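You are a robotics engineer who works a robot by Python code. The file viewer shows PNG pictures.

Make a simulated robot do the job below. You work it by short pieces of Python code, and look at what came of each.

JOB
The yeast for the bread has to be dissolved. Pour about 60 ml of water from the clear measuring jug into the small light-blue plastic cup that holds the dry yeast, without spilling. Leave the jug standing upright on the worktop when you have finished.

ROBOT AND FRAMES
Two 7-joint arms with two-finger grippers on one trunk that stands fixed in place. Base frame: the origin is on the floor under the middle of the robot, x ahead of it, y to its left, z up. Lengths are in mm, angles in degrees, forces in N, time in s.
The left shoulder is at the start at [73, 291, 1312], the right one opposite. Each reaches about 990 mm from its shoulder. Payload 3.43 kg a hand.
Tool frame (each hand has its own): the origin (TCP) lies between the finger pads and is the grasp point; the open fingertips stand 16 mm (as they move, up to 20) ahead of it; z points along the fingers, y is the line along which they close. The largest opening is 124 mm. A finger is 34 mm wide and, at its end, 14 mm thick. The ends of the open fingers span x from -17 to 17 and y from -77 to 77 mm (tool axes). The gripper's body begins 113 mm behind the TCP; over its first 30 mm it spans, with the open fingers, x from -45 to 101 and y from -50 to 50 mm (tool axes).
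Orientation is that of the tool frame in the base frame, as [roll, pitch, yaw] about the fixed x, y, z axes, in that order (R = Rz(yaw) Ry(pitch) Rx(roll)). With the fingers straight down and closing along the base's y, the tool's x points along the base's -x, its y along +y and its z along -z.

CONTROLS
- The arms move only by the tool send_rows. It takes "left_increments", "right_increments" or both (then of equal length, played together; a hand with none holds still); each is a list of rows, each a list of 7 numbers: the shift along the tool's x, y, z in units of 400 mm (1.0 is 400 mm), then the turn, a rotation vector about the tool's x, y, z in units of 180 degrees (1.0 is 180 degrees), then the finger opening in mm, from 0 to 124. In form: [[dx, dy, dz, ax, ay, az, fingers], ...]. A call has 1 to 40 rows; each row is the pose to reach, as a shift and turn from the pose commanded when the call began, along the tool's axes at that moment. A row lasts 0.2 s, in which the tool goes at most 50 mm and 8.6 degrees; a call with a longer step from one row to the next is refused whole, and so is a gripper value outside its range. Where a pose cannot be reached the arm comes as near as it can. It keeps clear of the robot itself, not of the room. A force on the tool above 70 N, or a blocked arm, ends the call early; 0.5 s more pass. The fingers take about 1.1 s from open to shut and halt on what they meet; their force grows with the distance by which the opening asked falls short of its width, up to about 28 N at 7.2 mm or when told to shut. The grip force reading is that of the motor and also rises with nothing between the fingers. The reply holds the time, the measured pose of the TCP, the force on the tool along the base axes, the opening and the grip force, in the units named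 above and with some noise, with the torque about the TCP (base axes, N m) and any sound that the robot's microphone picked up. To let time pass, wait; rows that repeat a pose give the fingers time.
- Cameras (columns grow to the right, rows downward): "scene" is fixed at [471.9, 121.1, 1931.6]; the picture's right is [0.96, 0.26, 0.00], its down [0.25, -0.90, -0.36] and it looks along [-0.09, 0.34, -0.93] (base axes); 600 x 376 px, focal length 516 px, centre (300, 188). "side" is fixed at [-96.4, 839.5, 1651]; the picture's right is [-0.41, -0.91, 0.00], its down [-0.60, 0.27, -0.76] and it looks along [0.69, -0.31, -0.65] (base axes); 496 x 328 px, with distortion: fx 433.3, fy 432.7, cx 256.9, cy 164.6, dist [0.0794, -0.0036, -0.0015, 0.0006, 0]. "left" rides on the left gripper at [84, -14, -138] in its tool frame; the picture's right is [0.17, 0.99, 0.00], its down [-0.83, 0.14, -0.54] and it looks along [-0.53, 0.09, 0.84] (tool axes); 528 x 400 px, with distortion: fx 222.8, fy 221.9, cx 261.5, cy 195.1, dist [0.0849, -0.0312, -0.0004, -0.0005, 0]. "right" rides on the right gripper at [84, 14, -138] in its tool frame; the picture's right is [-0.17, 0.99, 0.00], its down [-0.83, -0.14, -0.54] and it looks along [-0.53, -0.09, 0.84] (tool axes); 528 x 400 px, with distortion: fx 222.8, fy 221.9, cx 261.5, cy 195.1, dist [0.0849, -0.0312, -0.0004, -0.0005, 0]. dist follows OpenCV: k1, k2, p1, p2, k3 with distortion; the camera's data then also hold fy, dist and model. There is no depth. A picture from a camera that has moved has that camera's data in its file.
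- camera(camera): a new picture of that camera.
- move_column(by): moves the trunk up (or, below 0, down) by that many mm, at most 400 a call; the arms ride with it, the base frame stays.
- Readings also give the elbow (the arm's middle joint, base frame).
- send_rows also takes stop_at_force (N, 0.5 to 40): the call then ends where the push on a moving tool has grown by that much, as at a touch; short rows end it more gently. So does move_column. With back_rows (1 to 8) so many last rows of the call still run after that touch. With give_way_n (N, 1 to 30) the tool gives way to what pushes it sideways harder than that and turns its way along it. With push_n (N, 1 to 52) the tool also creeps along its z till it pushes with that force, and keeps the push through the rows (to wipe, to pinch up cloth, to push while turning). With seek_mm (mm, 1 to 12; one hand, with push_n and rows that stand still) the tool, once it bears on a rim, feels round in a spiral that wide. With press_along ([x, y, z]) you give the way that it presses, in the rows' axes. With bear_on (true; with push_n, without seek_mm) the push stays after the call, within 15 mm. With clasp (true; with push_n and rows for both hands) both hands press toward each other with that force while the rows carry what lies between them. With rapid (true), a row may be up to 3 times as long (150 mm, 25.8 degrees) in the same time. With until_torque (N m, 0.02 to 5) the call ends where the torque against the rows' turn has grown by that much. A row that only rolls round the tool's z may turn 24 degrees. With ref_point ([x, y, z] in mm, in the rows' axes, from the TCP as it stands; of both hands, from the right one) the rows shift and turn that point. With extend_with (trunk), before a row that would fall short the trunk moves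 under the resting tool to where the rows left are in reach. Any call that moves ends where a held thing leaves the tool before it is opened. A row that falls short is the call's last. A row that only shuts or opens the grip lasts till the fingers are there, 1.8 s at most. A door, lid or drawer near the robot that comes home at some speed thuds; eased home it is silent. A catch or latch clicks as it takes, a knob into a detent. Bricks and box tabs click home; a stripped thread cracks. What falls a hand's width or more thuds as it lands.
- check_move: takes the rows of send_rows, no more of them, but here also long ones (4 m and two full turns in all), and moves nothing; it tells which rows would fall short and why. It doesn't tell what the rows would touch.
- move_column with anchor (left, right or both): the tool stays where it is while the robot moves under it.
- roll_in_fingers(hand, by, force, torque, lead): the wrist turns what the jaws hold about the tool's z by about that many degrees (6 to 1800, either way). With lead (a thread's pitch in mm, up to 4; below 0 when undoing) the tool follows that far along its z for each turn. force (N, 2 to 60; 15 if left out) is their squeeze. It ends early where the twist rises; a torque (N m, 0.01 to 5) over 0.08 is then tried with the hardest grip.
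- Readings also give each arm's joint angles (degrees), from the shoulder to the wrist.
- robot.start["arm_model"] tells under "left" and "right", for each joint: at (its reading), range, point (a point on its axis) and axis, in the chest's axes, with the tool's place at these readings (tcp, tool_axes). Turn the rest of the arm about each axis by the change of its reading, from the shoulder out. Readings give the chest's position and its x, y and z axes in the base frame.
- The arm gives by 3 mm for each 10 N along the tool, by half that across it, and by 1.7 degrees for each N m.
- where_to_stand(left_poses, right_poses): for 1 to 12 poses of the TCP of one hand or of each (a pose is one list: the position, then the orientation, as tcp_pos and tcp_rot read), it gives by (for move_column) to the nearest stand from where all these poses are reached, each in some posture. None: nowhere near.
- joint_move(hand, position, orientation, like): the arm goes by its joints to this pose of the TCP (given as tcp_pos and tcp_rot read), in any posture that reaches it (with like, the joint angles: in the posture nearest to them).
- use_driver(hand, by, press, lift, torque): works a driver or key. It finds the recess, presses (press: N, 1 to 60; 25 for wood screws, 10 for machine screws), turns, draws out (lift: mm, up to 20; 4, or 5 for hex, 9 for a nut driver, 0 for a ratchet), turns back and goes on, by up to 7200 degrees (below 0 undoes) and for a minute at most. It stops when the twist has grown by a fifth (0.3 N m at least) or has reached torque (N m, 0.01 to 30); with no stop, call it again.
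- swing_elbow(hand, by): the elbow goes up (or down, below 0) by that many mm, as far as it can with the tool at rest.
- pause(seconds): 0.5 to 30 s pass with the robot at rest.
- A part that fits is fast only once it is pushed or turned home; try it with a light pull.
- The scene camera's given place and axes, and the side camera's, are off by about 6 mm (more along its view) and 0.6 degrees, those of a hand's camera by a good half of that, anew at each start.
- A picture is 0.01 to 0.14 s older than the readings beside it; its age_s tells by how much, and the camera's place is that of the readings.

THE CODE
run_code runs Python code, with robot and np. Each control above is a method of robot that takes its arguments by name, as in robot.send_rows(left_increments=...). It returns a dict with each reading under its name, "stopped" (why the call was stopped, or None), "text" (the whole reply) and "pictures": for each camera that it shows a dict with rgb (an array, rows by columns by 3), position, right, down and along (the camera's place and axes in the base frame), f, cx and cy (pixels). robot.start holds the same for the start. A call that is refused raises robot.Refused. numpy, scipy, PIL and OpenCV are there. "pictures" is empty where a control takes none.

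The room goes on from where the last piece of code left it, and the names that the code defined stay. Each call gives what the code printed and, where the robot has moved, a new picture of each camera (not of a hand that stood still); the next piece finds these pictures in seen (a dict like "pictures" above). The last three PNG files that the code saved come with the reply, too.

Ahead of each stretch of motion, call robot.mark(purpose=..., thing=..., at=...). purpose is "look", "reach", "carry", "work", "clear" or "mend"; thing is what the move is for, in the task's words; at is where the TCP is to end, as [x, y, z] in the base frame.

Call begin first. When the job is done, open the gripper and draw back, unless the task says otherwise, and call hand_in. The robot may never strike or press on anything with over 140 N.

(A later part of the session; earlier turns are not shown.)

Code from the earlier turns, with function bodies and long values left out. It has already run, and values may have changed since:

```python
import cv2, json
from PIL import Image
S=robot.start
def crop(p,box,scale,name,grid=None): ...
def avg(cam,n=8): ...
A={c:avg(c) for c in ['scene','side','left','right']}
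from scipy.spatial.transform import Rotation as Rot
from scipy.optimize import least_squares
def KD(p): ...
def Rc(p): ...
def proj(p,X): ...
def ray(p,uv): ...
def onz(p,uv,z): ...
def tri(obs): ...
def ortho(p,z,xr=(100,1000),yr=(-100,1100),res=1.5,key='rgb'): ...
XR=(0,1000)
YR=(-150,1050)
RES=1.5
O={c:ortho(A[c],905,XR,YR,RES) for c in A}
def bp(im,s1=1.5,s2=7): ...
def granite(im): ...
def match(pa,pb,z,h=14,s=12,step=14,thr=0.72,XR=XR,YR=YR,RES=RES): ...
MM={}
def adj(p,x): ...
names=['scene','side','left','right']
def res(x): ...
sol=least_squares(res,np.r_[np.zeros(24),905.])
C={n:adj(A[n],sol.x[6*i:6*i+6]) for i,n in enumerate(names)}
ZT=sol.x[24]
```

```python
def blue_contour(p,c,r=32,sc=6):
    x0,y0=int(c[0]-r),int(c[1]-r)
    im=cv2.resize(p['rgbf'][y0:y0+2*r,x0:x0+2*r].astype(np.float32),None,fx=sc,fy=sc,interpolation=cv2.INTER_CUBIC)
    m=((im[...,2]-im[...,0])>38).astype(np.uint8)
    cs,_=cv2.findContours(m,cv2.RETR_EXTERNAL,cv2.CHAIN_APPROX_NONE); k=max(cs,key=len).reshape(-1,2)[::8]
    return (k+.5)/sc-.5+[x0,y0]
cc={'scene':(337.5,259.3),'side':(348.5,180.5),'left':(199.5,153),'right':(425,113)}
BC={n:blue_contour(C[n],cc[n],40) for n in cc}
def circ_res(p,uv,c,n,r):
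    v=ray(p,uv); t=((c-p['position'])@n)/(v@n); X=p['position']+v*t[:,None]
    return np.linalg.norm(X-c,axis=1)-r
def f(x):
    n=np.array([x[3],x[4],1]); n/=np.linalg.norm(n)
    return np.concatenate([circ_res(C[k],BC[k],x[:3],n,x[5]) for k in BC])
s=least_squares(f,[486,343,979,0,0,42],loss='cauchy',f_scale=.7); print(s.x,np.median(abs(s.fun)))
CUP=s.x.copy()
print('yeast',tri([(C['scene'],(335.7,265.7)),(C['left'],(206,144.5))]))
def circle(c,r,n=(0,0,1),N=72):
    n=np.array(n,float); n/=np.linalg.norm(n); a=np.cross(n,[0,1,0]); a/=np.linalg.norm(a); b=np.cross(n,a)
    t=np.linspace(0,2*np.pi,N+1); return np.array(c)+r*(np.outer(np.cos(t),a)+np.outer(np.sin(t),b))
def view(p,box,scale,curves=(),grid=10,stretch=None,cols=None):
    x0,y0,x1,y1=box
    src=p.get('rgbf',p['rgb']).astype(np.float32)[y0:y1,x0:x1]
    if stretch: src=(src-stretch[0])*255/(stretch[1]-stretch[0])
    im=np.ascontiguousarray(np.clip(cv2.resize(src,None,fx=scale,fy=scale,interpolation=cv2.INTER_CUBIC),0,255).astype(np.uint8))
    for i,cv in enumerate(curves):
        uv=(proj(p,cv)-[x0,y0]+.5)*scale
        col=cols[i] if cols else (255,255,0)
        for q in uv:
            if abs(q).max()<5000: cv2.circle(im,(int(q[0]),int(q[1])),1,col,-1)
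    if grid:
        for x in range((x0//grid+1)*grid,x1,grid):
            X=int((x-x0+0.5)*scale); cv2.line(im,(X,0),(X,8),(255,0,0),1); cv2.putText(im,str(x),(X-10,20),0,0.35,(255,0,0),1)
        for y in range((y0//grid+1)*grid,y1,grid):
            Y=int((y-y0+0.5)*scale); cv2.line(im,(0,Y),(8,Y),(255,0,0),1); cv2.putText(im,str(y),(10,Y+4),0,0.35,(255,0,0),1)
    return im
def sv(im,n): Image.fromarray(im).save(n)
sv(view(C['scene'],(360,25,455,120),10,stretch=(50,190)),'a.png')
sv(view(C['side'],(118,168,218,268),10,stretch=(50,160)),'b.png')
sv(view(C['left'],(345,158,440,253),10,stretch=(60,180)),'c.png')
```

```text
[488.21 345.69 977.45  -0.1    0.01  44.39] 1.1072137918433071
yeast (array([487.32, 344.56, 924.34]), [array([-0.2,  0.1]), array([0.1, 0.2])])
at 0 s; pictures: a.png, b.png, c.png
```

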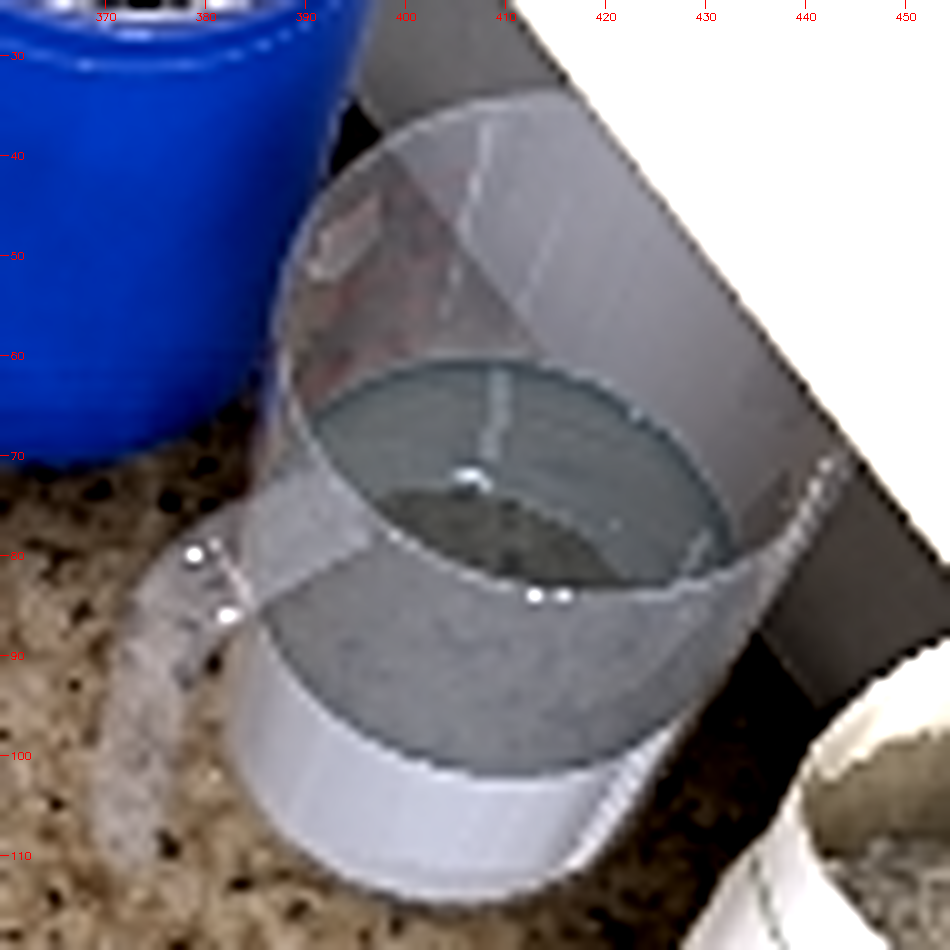

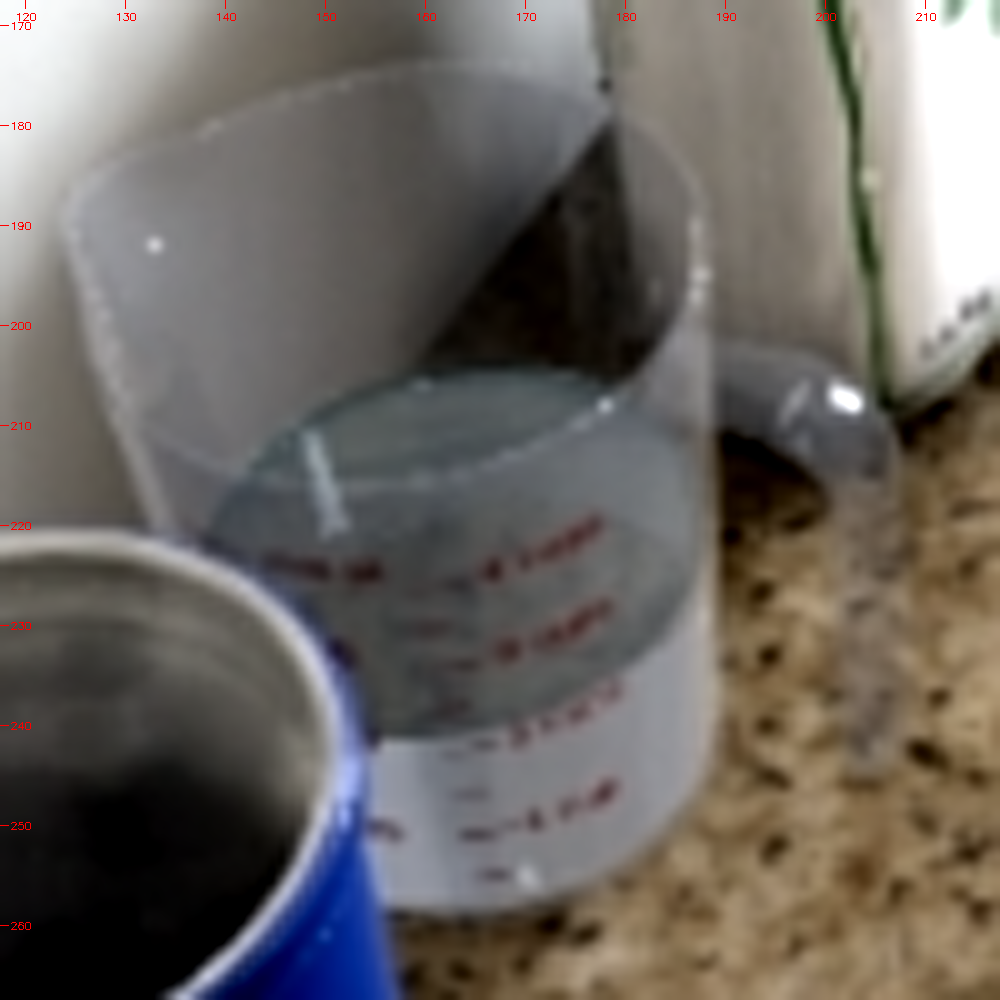

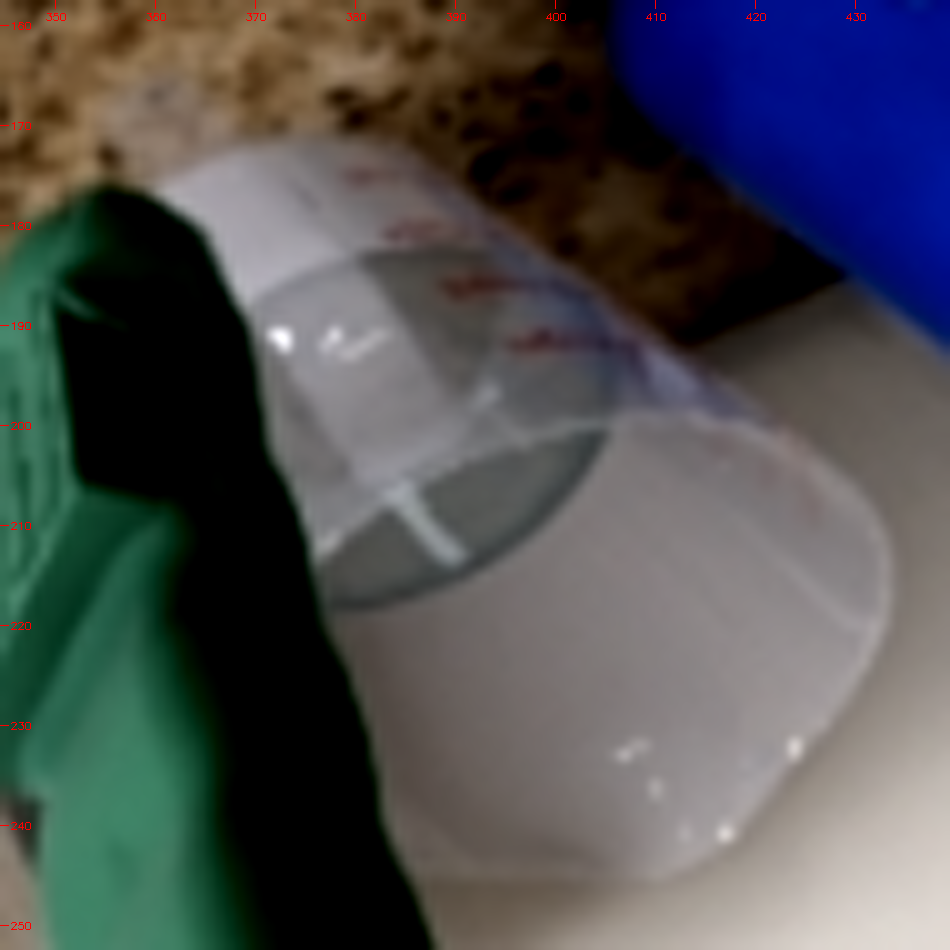

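```python
def cp(o,pts,s=10): return np.array(pts,float)/s-.5+np.array(o)
oS,oD,oL=(360,25),(118,168),(345,158)
rim={'scene':cp(oS,[(560,90),(480,97),(400,127),(330,185),(283,270),(277,340),(300,420),(345,487),(400,538),(470,577),(540,595),(620,596),(700,586),(770,555)]),
     'side':cp(oD,[(380,70),(450,62),(530,70),(610,100),(680,160),(704,230),(695,300),(660,360),(606,406),(520,452),(430,481),(340,490),(250,480),(170,448)]),
     'left':cp(oL,[(320,548),(400,487),(500,447),(600,420),(680,414),(760,430),(840,475),(885,540),(888,610),(430,872)])}
wat={'scene':cp(oS,[(320,410),(400,370),(490,358),(580,378),(660,425),(720,495),(260,620),(300,680),(370,735),(450,768),(530,778),(610,762)]),
     'side':cp(oD,[(210,535),(260,455),(340,405),(420,378),(510,367),(590,378),(700,570),(670,635),(600,690),(500,728),(410,740)]),
     'left':cp(oL,[(255,300),(330,263),(410,248),(490,255),(610,430),(570,500),(500,565),(420,600),(340,611)])}
bas={'scene':cp(oS,[(232,740),(255,805),(310,865),(380,895),(460,906),(530,893),(585,865)]),
     'side':cp(oD,[(715,770),(680,830),(620,875),(550,905),(470,916),(400,910)]),
     'left':cp(oL,[(160,188),(230,152),(310,136),(390,143)])}
def fitc(D,x0,z=None):
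    def f(x):
        return np.concatenate([circ_res(C[k],D[k],np.array([x[0],x[1],x[2] if z is None else z]),np.array([0,0,1.]),x[3]) for k in D])
    s=least_squares(f,x0,loss='soft_l1'); print(s.x,np.round(s.fun,1)); return s.x
JR=fitc(rim,[540,780,1060,60]); JW=fitc(wat,[540,780,970,55]); JB=fitc(bas,[540,780,910,50])
print('spout',tri([(C['side'],cp(oD,(72,200))),(C['left'],cp(oL,(700,862)))]), onz(C['side'],cp(oD,(72,200)),JR[2]),onz(C['left'],cp(oL,(700,862)),JR[2]))
print('handle end',tri([(C['side'],cp(oD,(870,765))),(C['left'],cp(oL,(155,95))),(C['scene'],cp(oS,(125,860)))]))
print('handle bend',tri([(C['side'],cp(oD,(845,400))),(C['left'],cp(oL,(300,320))),(C['scene'],cp(oS,(195,585)))]))
print('handle root',tri([(C['side'],cp(oD,(680,375))),(C['left'],cp(oL,(405,455))),(C['scene'],cp(oS,(340,497)))]))
print(onz(C['side'],cp(oD,[(380,70),(300,92),(215,125),(130,157),(85,185),(68,215),(80,270),(100,330),(115,390)]),JR[2])-JR[:3])
print(onz(C['left'],cp(oL,[(888,610),(850,685),(797,752),(730,838),(700,862),(660,878),(560,878),(430,872)]),JR[2])-JR[:3])
ims=[view(C[k],(int(cc[k][0]-35),int(cc[k][1]-35),int(cc[k][0]-35)+70,int(cc[k][1]-35)+70),7,[circle(CUP[:3],CUP[5],(CUP[3],CUP[4],1))]) for k in cc]
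sv(np.vstack([np.hstack(ims[:2]),np.hstack(ims[2:])]),'a.png')
```

```text
[ 539.53  764.49 1053.     59.78] [ 0.5  0.5  0.3 -0.2 -0.  -0.2 -0.6 -0.7 -0.1  0.4  0.1 -0.7  0.2  0.4 -0.6  0.4  0.5 -0.  -0.1 -0.3  0.2  0.6 -0.1 -0.6 -0.1 -0.   0.  -0.2  0.6  0.8 -0.6
  0.2  0.8  0.1 -0.3 -0.  -0.  -1. ]
[539.27 764.23 972.09  52.03] [-0.2 -0.5 -0.  -0.1  0.1  0.9  0.6 -0.2 -0.9 -0.5  0.4  0.8 -1.2 -0.3 -1.4 -1.5 -0.4  0.7  0.3  1.9  1.  -0.2 -0.1 -0.2  0.1 -0.7 -1.5  0.4  0.8  2.2  1.3
 -0.6]
[538.77 763.42 911.93  49.04] [-2.  -0.6  0.6 -0.1  0.  -0.1  0.   0.9  1.8  1.1  0.7 -0.2 -0.4 -1.3 -1.  -0.6  0.9]
spout (array([ 584.23,  818.73, 1053.09]), [array([-0.1, -0.2]), array([-0.1, -0.3])]) [[ 583.53  818.63 1053.  ]] [[ 584.98  819.35 1053.  ]]
handle end (array([478.42, 697.34, 935.16]), [array([-0.3,  0.2]), array([-1.6,  0. ]), array([-0.2, -1.3])])
handle bend (array([ 478.93,  693.01, 1041.43]), [array([0.4, 0.4]), array([1.8, 1.1]), array([-0.3,  1.4])])
handle root (array([ 501.66,  721.47, 1042.13]), [array([-0.8, -0.8]), array([ 0.4, -0.4]), array([-0.5,  0.8])])
[[ 58.19 -10.83   0.  ]
 [ 57.98   5.7    0.  ]
 [ 54.85  23.64   0.  ]
 [ 52.07  41.17   0.  ]
 [ 47.37  50.95   0.  ]
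 [ 39.96  55.69   0.  ]
 [ 23.34  56.59   0.  ]
 [  5.19  56.33   0.  ]
 [-12.06  56.93   0.  ]]
[[-23.95  54.74   0.  ]
 [ -5.08  58.17   0.  ]
 [ 13.23  57.71   0.  ]
 [ 37.88  57.24   0.  ]
 [ 45.45  54.86   0.  ]
 [ 51.34  49.26   0.  ]
 [ 55.26  29.27   0.  ]
 [ 58.72   2.26   0.  ]]
at 0 s; pictures: a.png
```

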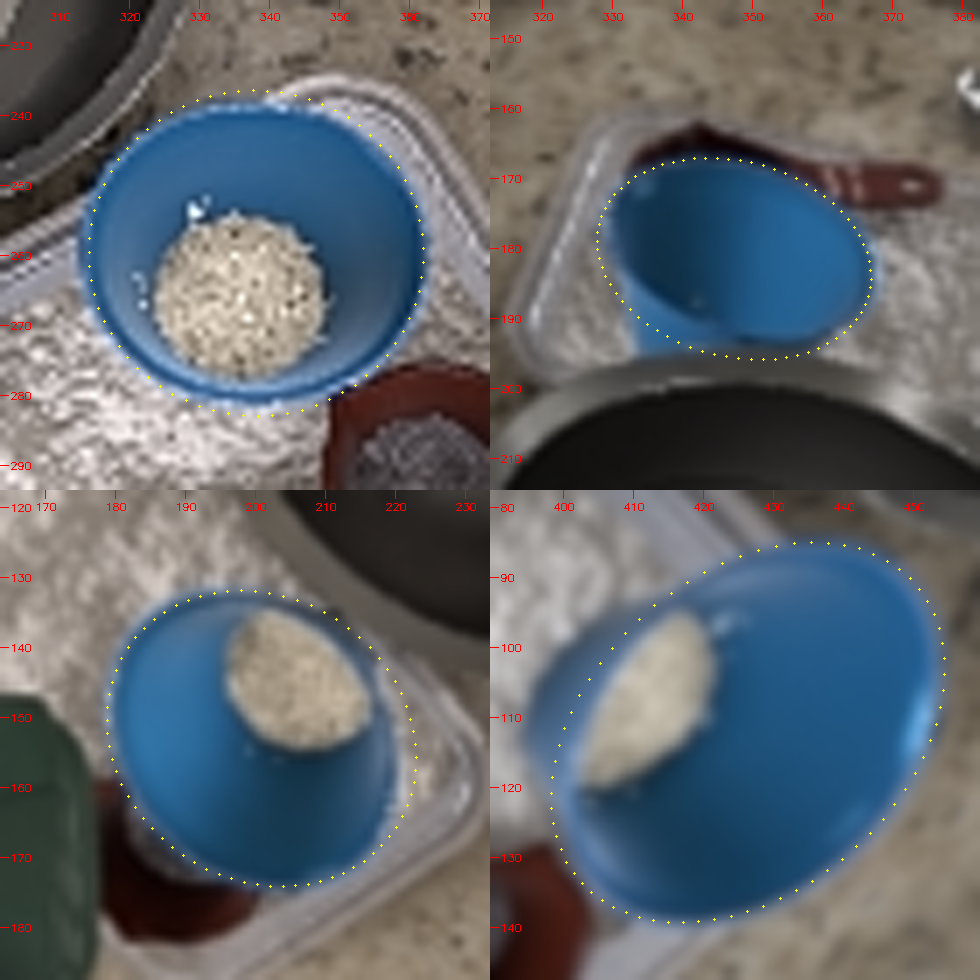

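```python
def f(x):
    r=[]
    for k in BC:
        X=onz(C[k],BC[k],x[2])[:,:2]-x[:2]
        c,s_=np.cos(x[5]),np.sin(x[5]); u=X@[c,s_]; v=X@[-s_,c]
        r.append((np.hypot(u/x[3],v/x[4])-1)*43)
    return np.concatenate(r)
s=least_squares(f,[486,343,979,46,41,0.3],loss='cauchy',f_scale=.5); print(s.x,np.degrees(s.x[5]),np.median(abs(s.fun))); CUPE=s.x.copy()
def cup_rim(N=72):
    t=np.linspace(0,2*np.pi,N+1); x=CUPE; c,s_=np.cos(x[5]),np.sin(x[5])
    return x[:3]+np.outer(x[3]*np.cos(t),[c,s_,0])+np.outer(x[4]*np.sin(t),[-s_,c,0])
bowl={'scene':cp((0,0),[(467,415),(663,415),(565,513),(497,349),(633,349),(497,484),(630,487)],2),
 'side':cp((295,145),[(88,560),(765,640),(370,347),(490,852),(180,400),(240,785),(660,450),(690,780)],7),
 'left':cp((0,0),[(426,200),(683,205),(550,52),(560,336)],2.3)}
BOWL=fitc(bowl,[360,420,990,95])
crock={'side':cp((0,0),[(189,640),(387,605),(310,553),(265,696),(225,583),(355,668)],2.5),'left':cp((0,0),[(1048,450),(1100,493),(1170,350),(1085,385),(1180,468)],2.3),'scene':cp((340,10),[(240,118),(45,5),(425,5),(120,85),(350,85)],7)}
CROCK=fitc(crock,[430,880,1070,65])
# flour bag corners
print('bag bottom front-left',onz(C['scene'],cp((0,0),(835,292),2),ZT),onz(C['side'],cp((0,0),(522,525),2.5),ZT),onz(C['left'],cp((0,0),(745,457),2.3),ZT))
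print('bag bottom front-right',onz(C['scene'],cp((0,0),(885,374),2),ZT),onz(C['side'],cp((0,0),(577,465),2.5),ZT),onz(C['left'],cp((0,0),(660,492),2.3),ZT))
print('bag top FR',tri([(C['scene'],cp((0,0),(950,293),2)),(C['side'],cp((0,0),(567,297),2.5)),(C['left'],cp((0,0),(681,630),2.3))]))
print('bag top FL',tri([(C['scene'],cp((0,0),(880,212),2)),(C['side'],cp((0,0),(512,362),2.5)),(C['left'],cp((0,0),(775,580),2.3))]))
print('bag top BL',tri([(C['scene'],cp((0,0),(918,176),2)),(C['side'],cp((0,0),(439,345),2.5))]))
# wall foot line
print('wall',onz(C['scene'],np.vstack([cp(oS,[(390,150),(540,350),(760,630),(815,700)]),cp((0,0),[(975,322),(1080,452)],2)]),ZT))
print('edge',onz(C['scene'],cp((0,0),[(200,95),(350,390),(505,700)],2),ZT))
# cabinet lower front edge: planes from scene and side
def plane(p,uvs):
    v=ray(p,uvs); n=np.cross(v[0],v[1]); n/=np.linalg.norm(n); return n,n@p['position']
n1,d1=plane(C['scene'],cp((0,0),[(785,0),(1199,532)],2)); n2,d2=plane(C['side'],cp((0,0),[(0,497),(575,15)],2.5))
dr=np.cross(n1,n2); dr/=np.linalg.norm(dr); X=np.linalg.solve(np.array([n1,n2,dr]),[d1,d2,dr@JR[:3]]); print('cab',X,dr)
print('scale',onz(C['scene'],cp((0,0),[(306,180),(385,287),(540,200),(485,108)],2),ZT+18))
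```

```text
[487.9  344.52 980.79  46.43  41.73   0.28] 16.230957271630793 0.47164385935165154
[359.1  414.19 984.64  95.09] [-1.7 -0.6  1.2  0.2 -0.1 -2.4 -0.3  0.   0.5  0.4  0.6 -1.2  1.5  1.2 -1.8  1.1  0.8 -0.8 -0.5]
[ 421.84  861.12 1070.15   60.86] [ 2.1  2.1  0.2 -2.3  1.4  2.3 -0.2 -0.4  0.3  5.2 -2.1 -0.3 -4.1  0.4 -2.2 -1.2]
bag bottom front-left [[592.92 652.72 907.46]] [[595.5  649.94 907.46]] [[591.36 657.81 907.46]]
bag bottom front-right [[662.06 573.08 907.46]] [[652.03 572.42 907.46]] [[658.65 571.78 907.46]]
bag top FR (array([ 665.09,  573.23, 1104.64]), [array([-1.6,  0.7]), array([-1.4, -0.9]), array([-0.6, -0.3])])
bag top FL (array([ 596.81,  642.89, 1097.45]), [array([0.9, 0.3]), array([1. , 0.4]), array([1.2, 0.2])])
bag top BL (array([ 625.36,  691.82, 1105.77]), [array([ 3.2, -2.8]), array([3., 2.])])
wall [[497.58 913.   907.46]
 [542.58 867.74 907.46]
 [605.4  807.39 907.46]
 [620.67 792.72 907.46]
 [744.71 658.47 907.46]
 [869.72 542.56 907.46]]
edge [[-173.1   701.87  907.46]
 [ 125.81  403.66  907.46]
 [ 375.51  151.51  907.46]]
cab [ 362.57  583.34 1520.65] [ 0.71 -0.7  -0.  ]
scale [[ -2.82 619.09 925.46]
 [126.7  518.74 925.46]
 [255.24 665.35 925.46]
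 [159.61 763.67 925.46]]
at 0 s; pictures: none, as the robot has not moved
```

```python
AM=S['arm_model']['left']
def chestT(r): return np.array(r['chest position']),np.array(r['chest axes']).T
def fk(q,r=S):
    R=np.eye(3); t=np.zeros(3); pts=[]; axs=[]
    for i in range(7):
        a=np.array(AM['axis'][i]); a/=np.linalg.norm(a); p=np.array(AM['point'][i])
        pts.append(R@p+t); axs.append(R@a)
        Ri=Rot.from_rotvec(a*np.radians(q[i]-AM['at'][i])).as_matrix()
        t=R@(p-Ri@p)+t; R=R@Ri
    c,M=chestT(r)
    return c+M@(R@np.array(AM['tcp'])+t), M@R@np.array(AM['tool_axes']).T, c+np.array(pts)@M.T, np.array(axs)@M.T
p,R,pts,axs=fk(S['left_joint angles']); print(p,R,pts,axs,sep='\n')
def Rhp(h,pitch,up=True):
    h=np.radians(h); a=np.radians(pitch)
    z=np.array([np.cos(h)*np.cos(a),np.sin(h)*np.cos(a),-np.sin(a)]); x=np.array([np.cos(h)*np.sin(a),np.sin(h)*np.sin(a),np.cos(a)])
    if not up: x=-x
    return np.c_[x,np.cross(z,x),z]
lo,hi=np.array(AM['range']).T
def ik(P_,R_,q0,r=S,w=0.02):
    def f(q):
        p,R,_,_=fk(q,r)
        return np.r_[p-P_,np.degrees(Rot.from_matrix(R_.T@R).as_rotvec())*4,w*(q-q0)]
    s=least_squares(f,np.clip(q0,lo+1,hi-1),bounds=(lo,hi)); return s.x,np.linalg.norm(s.fun[:6])
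rng=np.random.default_rng(0)
for i in range(14):
    q,e=ik(np.array([537,761,970.]),Rhp(50,10),rng.uniform(lo,hi))
    if e<1: print(q.round(0),fk(q)[2][3].round(0),fk(q)[2][4].round(0))
sv(view(C['side'],(295,0,455,135),7),'a.png')
sv(view(C['left'],(40,130,460,400),3,grid=20),'b.png')
sv(view(C['scene'],(160,0,360,185),5),'c.png')
```

```text
[ 376.12  455.73 1275.71]
[[-1. -0.  0.]
 [-0.  1. -0.]
 [-0. -0. -1.]]
[[  72.27  216.21 1311.09]
 [  72.24  291.21 1311.09]
 [  70.84  373.22 1392.28]
 [  97.6   556.87 1590.18]
 [ 334.33  414.11 1574.97]
 [ 375.87  456.21 1520.71]
 [ 375.96  456.09 1465.75]]
[[ 0.   -1.    0.  ]
 [ 1.    0.    0.02]
 [ 0.01 -0.71 -0.7 ]
 [ 0.36  0.66 -0.66]
 [-0.47 -0.48 -0.74]
 [-0.71  0.7  -0.  ]
 [-0.    0.    1.  ]]
[  23.   15.   28.  102.   21.  -30. -172.] [ 82. 405. 942.] [329. 522. 985.]
[  23.   15.   28.  102.   22.  -30. -172.] [ 82. 405. 942.] [329. 522. 985.]
[  14.   46.   -4.  100.   46.  -42. -144.] [  46.  569. 1044.] [315. 546. 981.]
[  22.   18.   24.  101.   24.  -31. -169.] [ 72. 423. 948.] [328. 524. 985.]
[  23.   16.   27.  101.   22.  -30. -171.] [ 79. 410. 944.] [329. 523. 985.]
[  80.   77. -111.   97.   62.  -65. -102.] [ 161.  659. 1231.] [ 304.  595. 1003.]
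[  46.   75.  -69.   98.   62.  -60. -112.] [ 127.  655. 1194.] [304. 584. 994.]
[  17.   29.   13.  101.   34.  -35. -159.] [ 49. 487. 979.] [323. 531. 982.]
[  52.   76.  -76.   98.   62.  -61. -110.] [ 133.  656. 1201.] [304. 586. 995.]
[-55. 147.  -5.  98. -60. -71.  61.] [ 395.  503. 1328.] [ 420.  518. 1053.]
at 0 s; pictures: a.png, b.png, c.png
```

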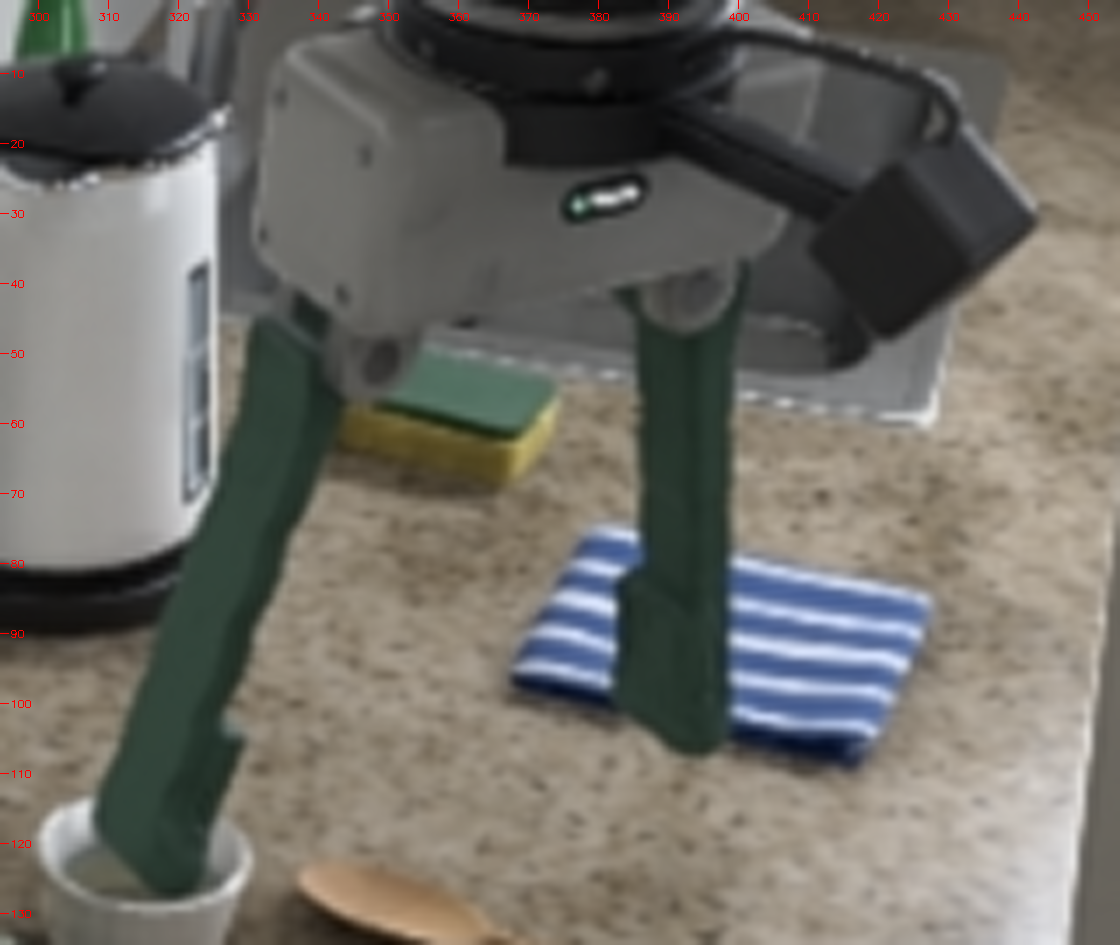

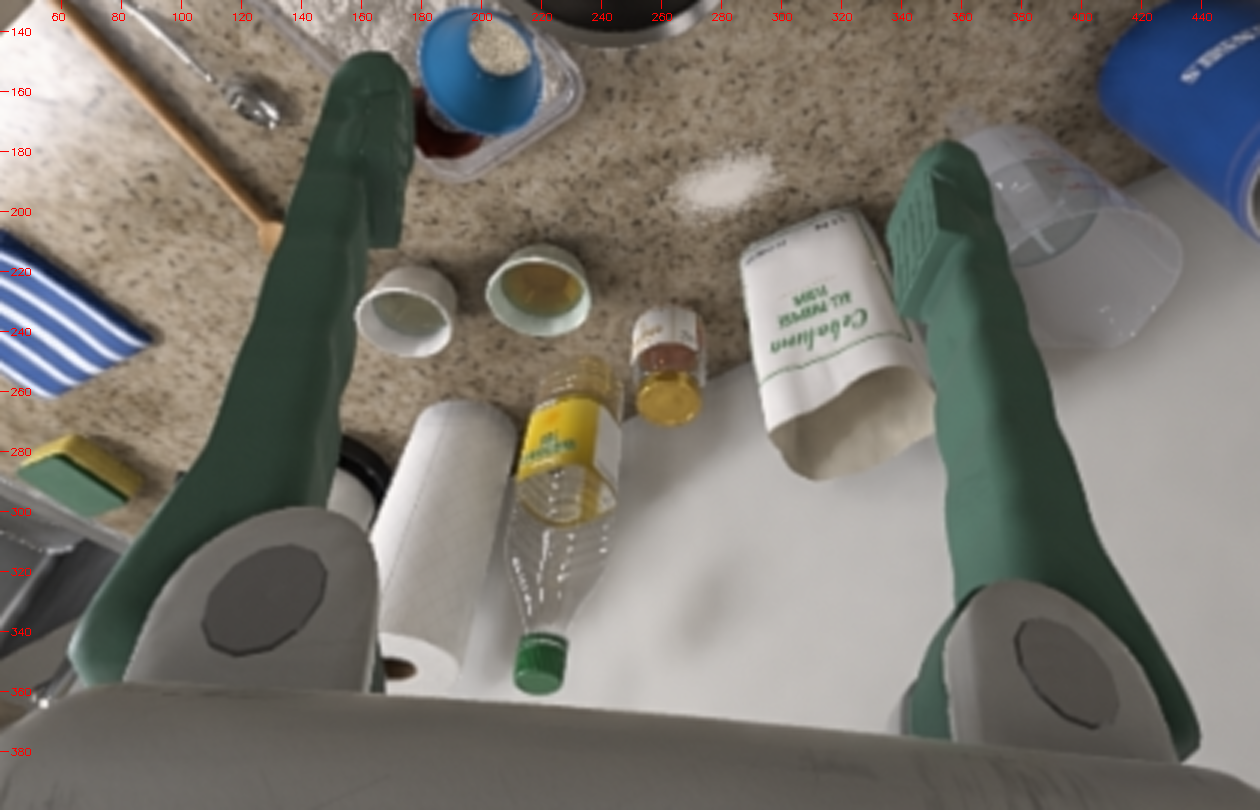

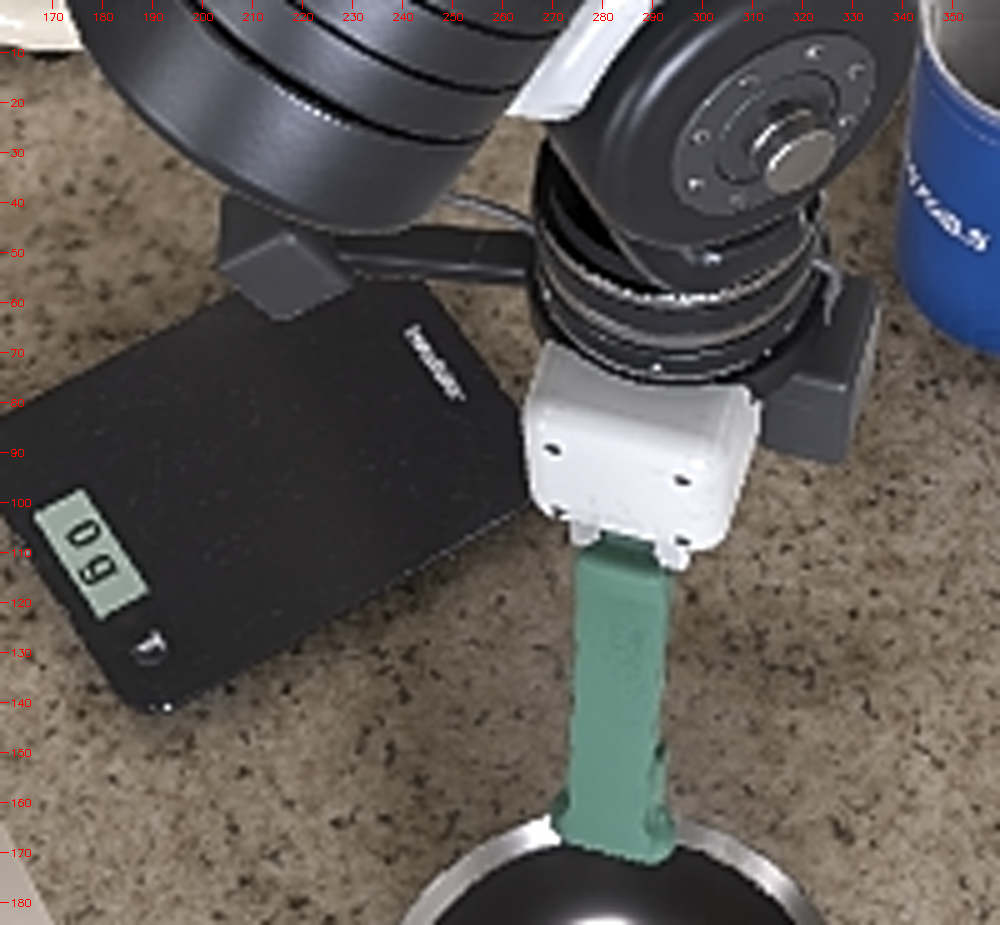

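```python
def pose(r,h='left'): return np.array(r[h+'_tcp_pos'],float),Rot.from_euler('xyz',r[h+'_tcp_rot'],degrees=True).as_matrix()
P0,R0=pose(S)
def tool_x(p,uv,x):
    v=ray(p,uv)@R0; o=(p['position']-P0)@R0; return o+v*((x-o[0])/v[:,0])[:,None]
print(tool_x(C['left'],[(350,186),(353,207)],16)); print(tool_x(C['left'],[(335,206),(339,234)],-16))
print('pivots',tool_x(C['left'],cp((40,130),[(265,600),(1062,672)],3),13))
for a,b in [((243,740),(339,234))]:
    print(a)
print('side pad',tool_x(C['side'],cp((295,0),[(243,740),(200,870)],7),16))
print('side pad -y',tool_x(C['side'],cp((295,0),[(620,580),(615,710)],7),-16),tool_x(C['side'],cp((295,0),[(680,610),(680,745)],7),16))
sv(view(C['left'],(325,165,400,250),10,stretch=(20,130)),'a.png')
sv(view(C['left'],(125,140,200,225),10,stretch=(20,100)),'b.png')
sv(view(C['side'],(300,70,410,135),10,stretch=(15,90)),'c.png')
```

```text
[[ 16.    58.24  -3.03]
 [ 16.    50.89 -29.68]]
[[-16.    65.39  19.63]
 [-16.    57.88 -16.74]]
pivots [[  13.    -38.78 -103.83]
 [  13.     37.45 -103.79]]
(243, 740)
side pad [[ 16.    59.   -23.48]
 [ 16.    65.61   8.19]]
side pad -y [[-16.   -62.22 -16.74]
 [-16.   -69.73  20.31]] [[ 16.   -51.91 -28.21]
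 [ 16.   -61.66   9.44]]
at 0 s; pictures: a.png, b.png, c.png
```

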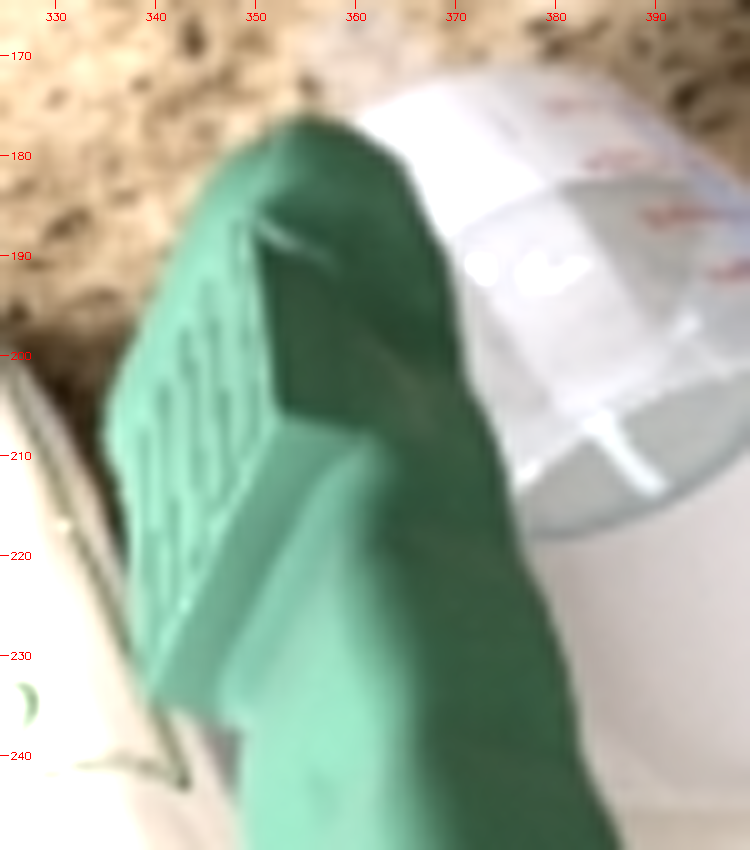

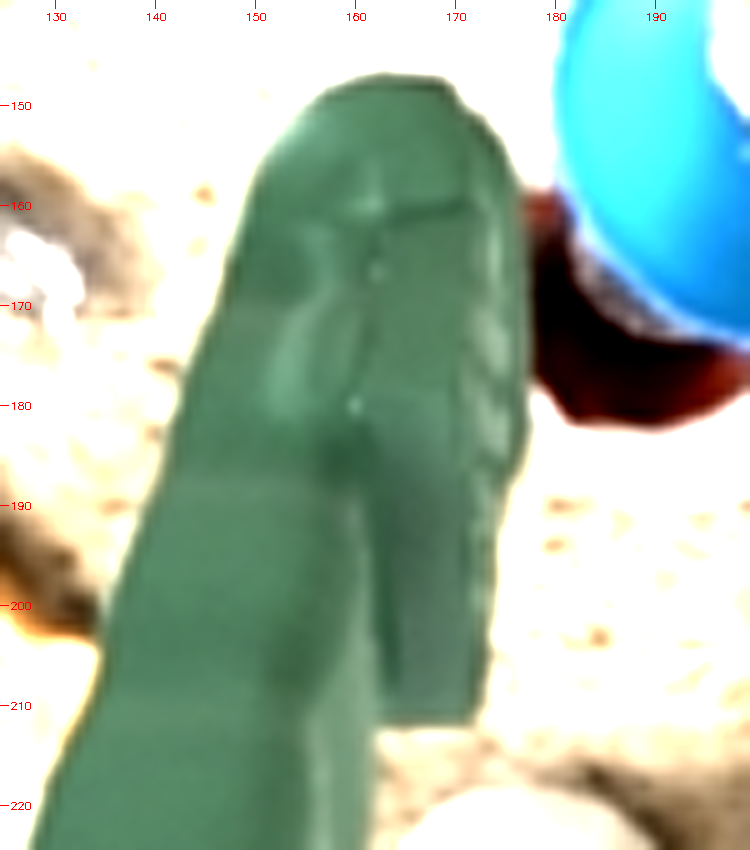

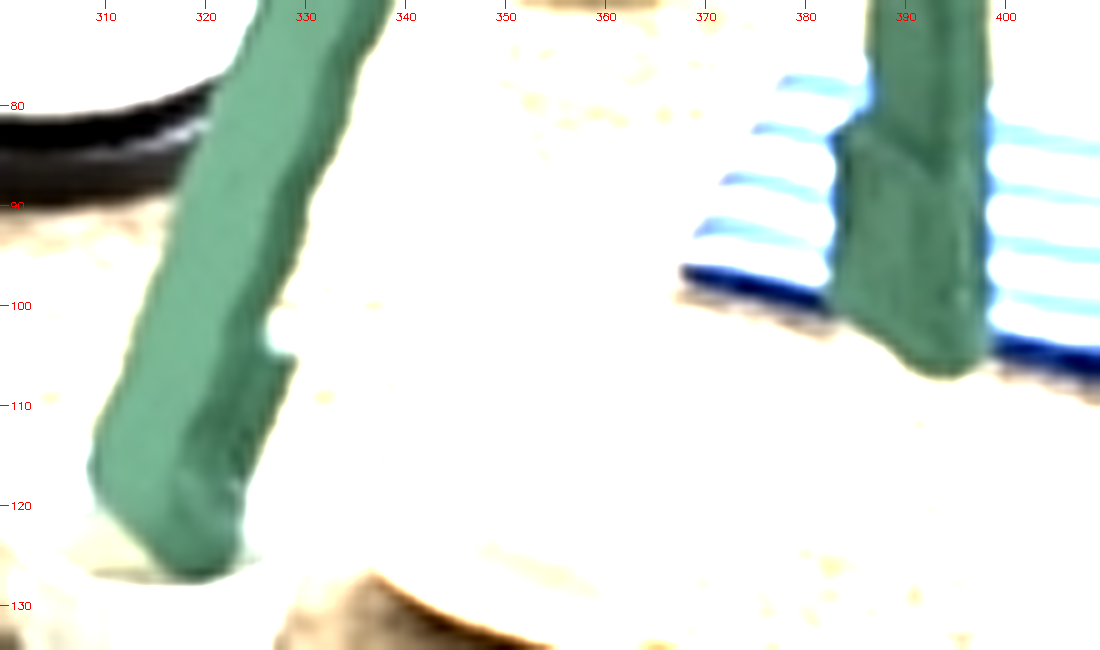

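```python
J0=np.array([539.3,764.2,ZT]); HJ=50.0
def hv(h): return np.array([np.cos(np.radians(h)),np.sin(np.radians(h)),0])
def onvert(p,uv,o,h):
    n=hv(h+90); v=ray(p,uv); t=((o-p['position'])@n)/(v@n); X=p['position']+v*t[:,None]-o
    return np.c_[X@hv(h),X[:,2]]
print('handle centre line',onvert(C['side'],cp(oD,[(690,378),(770,385),(835,415),(865,480),(875,600),(872,750)]),J0,HJ))
print('handle outer',onvert(C['side'],cp(oD,[(880,400),(902,460),(910,600),(900,750)]),J0,HJ))
print('front wall',onvert(C['side'],cp(oD,[(68,215),(85,300),(115,410),(150,515)]),J0,HJ))
print('tub corner',tri([(C['scene'],cp((255,220),(575,100),6)),(C['side'],cp((295,145),(155,345),7)),(C['left'],cp((110,70),(738,540),6))]))
# jug model (outer), jug frame: x spout, z up
def jr(u,phi,inner=False):
    r=48.7+(60-48.7)*u/145.5
    b=np.clip((u-85)/60.5,0,1)**1.5*11*np.clip(1-np.abs(phi)/np.radians(32),0,1)**1.3
    return r+b-(1.6 if inner else 0)
g=np.mgrid[-72:72:1.5,-72:72:1.5,3.5:145.5:1.0].reshape(3,-1).T
g=g[np.hypot(g[:,0],g[:,1])<jr(g[:,2],np.arctan2(g[:,1],g[:,0]),True)]
dv=1.5*1.5/1000
print('V0',(g[:,2]<JW[2]-ZT).sum()*dv,'full',len(g)*dv)
def Vcap(th):
    n=np.array([-np.sin(np.radians(th)),0,np.cos(np.radians(th))]); return ((g-[69.4,0,145.5])@n<0).sum()*dv
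print([(t,round(Vcap(t))) for t in range(44,60)])
PITCH=12
Rg=Rhp(HJ,PITCH); Pg=J0-5*hv(HJ)+[0,0,64]
Ppre=J0-150*hv(HJ)+[0,0,1085-ZT]
def family(P_,R_,n=30):
    out=[]
    for i in range(n):
        q,e=ik(P_,R_,rng.uniform(lo,hi))
        if e<1: out.append(q)
    out.sort(key=lambda q:fk(q)[2][3][2])
    last=None
    for q in out:
        if last is None or abs(q-last).max()>10: print(q.round(0),fk(q)[2][3].round(0),fk(q)[2][4].round(0)); last=q
print('pre'); family(Ppre,Rg)
HP=-28.4
print('pour'); family(np.r_[CUPE[:2],1020]-129*hv(HP),Rhp(HP,67))
print('over bowl'); family(np.r_[CUPE[:2],1085]-120*hv(HP),Rhp(HP,25))
```

```text
handle centre line [[-59.69 131.13]
 [-76.74 134.09]
 [-89.89 129.54]
 [-94.84 112.57]
 [-94.31  77.03]
 [-90.08  28.71]]
handle outer [[ -99.75  136.6 ]
 [-103.18  120.78]
 [-102.02   79.48]
 [ -96.48   30.88]]
front wall [[ 72.84 139.69]
 [ 74.12 115.47]
 [ 73.88  83.35]
 [ 72.01  51.76]]
tub corner (array([504.07, 408.19, 944.  ]), [array([ 2.1, -1.1]), array([1.9, 0.8]), array([0.2, 0. ])])
V0 482.2605 full 1257.7095
[(44, 622), (45, 603), (46, 581), (47, 560), (48, 537), (49, 516), (50, 492), (51, 468), (52, 444), (53, 419), (54, 396), (55, 372), (56, 348), (57, 325), (58, 303), (59, 280)]
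pre
[ 28. -11.  39. 138.  20. -51. 157.] [112. 239. 931.] [ 268.  403. 1090.]
[ 40. -21.  54. 138.   2. -51. 155.] [177. 178. 957.] [ 270.  402. 1091.]
[ 12.  38.  -3. 137.  84. -53. 162.] [  29.  527. 1009.] [ 266.  407. 1086.]
[ 95. -23. 123. 137. -61. -52. 149.] [ 406.  166. 1164.] [ 275.  399. 1093.]
[-14.  84.  19. 137. -58. -97. -20.] [  77.  675. 1270.] [ 284.  502. 1207.]
[ 125.   92. -124.  137.  -52.  -97.  -20.] [  87.  677. 1295.] [ 284.  503. 1207.]
[-66.  88.  67. 137. -51. -97. -20.] [  89.  677. 1298.] [ 284.  503. 1207.]
[ 86.  92. -87. 137. -50. -97. -20.] [  91.  677. 1303.] [ 284.  503. 1207.]
[ 52.  92. -53. 137. -48. -97. -21.] [  94.  677. 1310.] [ 283.  503. 1207.]
[129.  10. 129. 137.  84. -98. -32.] [ 442.  381. 1375.] [ 273.  512. 1199.]
[139.  18. 138. 137.  67. -97. -31.] [ 413.  432. 1426.] [ 273.  511. 1200.]
[145.  25. 143. 137.  54. -97. -30.] [ 384.  471. 1452.] [ 274.  510. 1201.]
[150.  31. 147. 137.  43. -97. -29.] [ 355.  503. 1467.] [ 274.  509. 1202.]
pour
over bowl
at 0 s; pictures: none, as the robot has not moved
```

```python
def rz(dz): return {'chest position':np.array(S['chest position'])+[0,0,dz],'chest axes':S['chest axes']}
def fam(P_,R_,r,n=14):
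    out=[]
    for i in range(n):
        q,e=ik(P_,R_,rng.uniform(lo,hi),r)
        if e<1: out.append(q)
    return out
def rpy(R): return Rot.from_matrix(R).as_euler('xyz',degrees=True)
import time
t0=time.time()
for dz in [0,120]:
    for h in [-28.4,-60,-80,-100]:
        Pp=np.r_[CUPE[:2],1020]-129*hv(h); Rp=Rhp(h,67)
        o=fam(Pp,Rp,rz(dz),8)
        o.sort(key=lambda q:-np.minimum(q-lo,hi-q).min())
        print(dz,h,len(o),[(q.round(0),fk(q,rz(dz))[2][3].round(0)) for q in o[:2]],round(time.time()-t0))
        if dz==0: print(robot.where_to_stand(left_poses=[list(Pp)+list(rpy(Rp)),list(Pg)+list(rpy(Rg))])['text'])
```

```text
0 -28.4 0 [] 0
by: 100.0
0 -60 5 [(array([  19.,  112.,  -12.,  125.,  -40.,   16., -110.]), array([ 121.,  651., 1444.])), (array([ 117.,   90.,  -89.,  123.,  -71.,   11., -115.]), array([ 103.,  676., 1312.]))] 1
by: 0.0
0 -80 3 [(array([  -2.,  129.,   -8.,  111.,  -21.,   33., -124.]), array([ 212.,  594., 1505.])), (array([152.,  12., 131., 108.,  59.,  26., -98.]), array([ 384.,  394., 1514.]))] 1
by: 0.0
0 -100 5 [(array([ -20.,  125.,   20.,   95.,  -46.,   42., -153.]), array([ 260.,  599., 1449.])), (array([ -31.,  118.,   42.,   92.,  -64.,   36., -161.]), array([ 252.,  622., 1399.]))] 2
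by: 0.0
120 -28.4 5 [(array([ 94.,  90., -97., 138., -45., -25., -84.]), array([ 102.,  676., 1415.])), (array([-22., 132., -18., 138.,  10., -25., -82.]), array([ 280.,  583., 1576.]))] 2
120 -60 5 [(array([  71.,   87.,  -65.,  117.,  -54.,    2., -124.]), array([ 119.,  674., 1404.])), (array([ -13.,  105.,    4.,  118.,  -32.,    6., -118.]), array([ 163.,  662., 1491.]))] 2
120 -80 3 [(array([ -25.,  131.,   -6.,  105.,   -4.,   24., -124.]), array([ 287.,  584., 1563.])), (array([ 136.,   74., -136.,  103.,  -48.,   18., -142.]), array([ 200.,  655., 1452.]))] 3
120 -100 4 [(array([129.,  11., 133.,  84.,  69.,  22., -99.]), array([ 440.,  390., 1492.])), (array([ -49.,  119.,   45.,   87.,  -51.,   30., -161.]), array([ 279.,  616., 1462.]))] 3
at 0 s; pictures: scene, side
```

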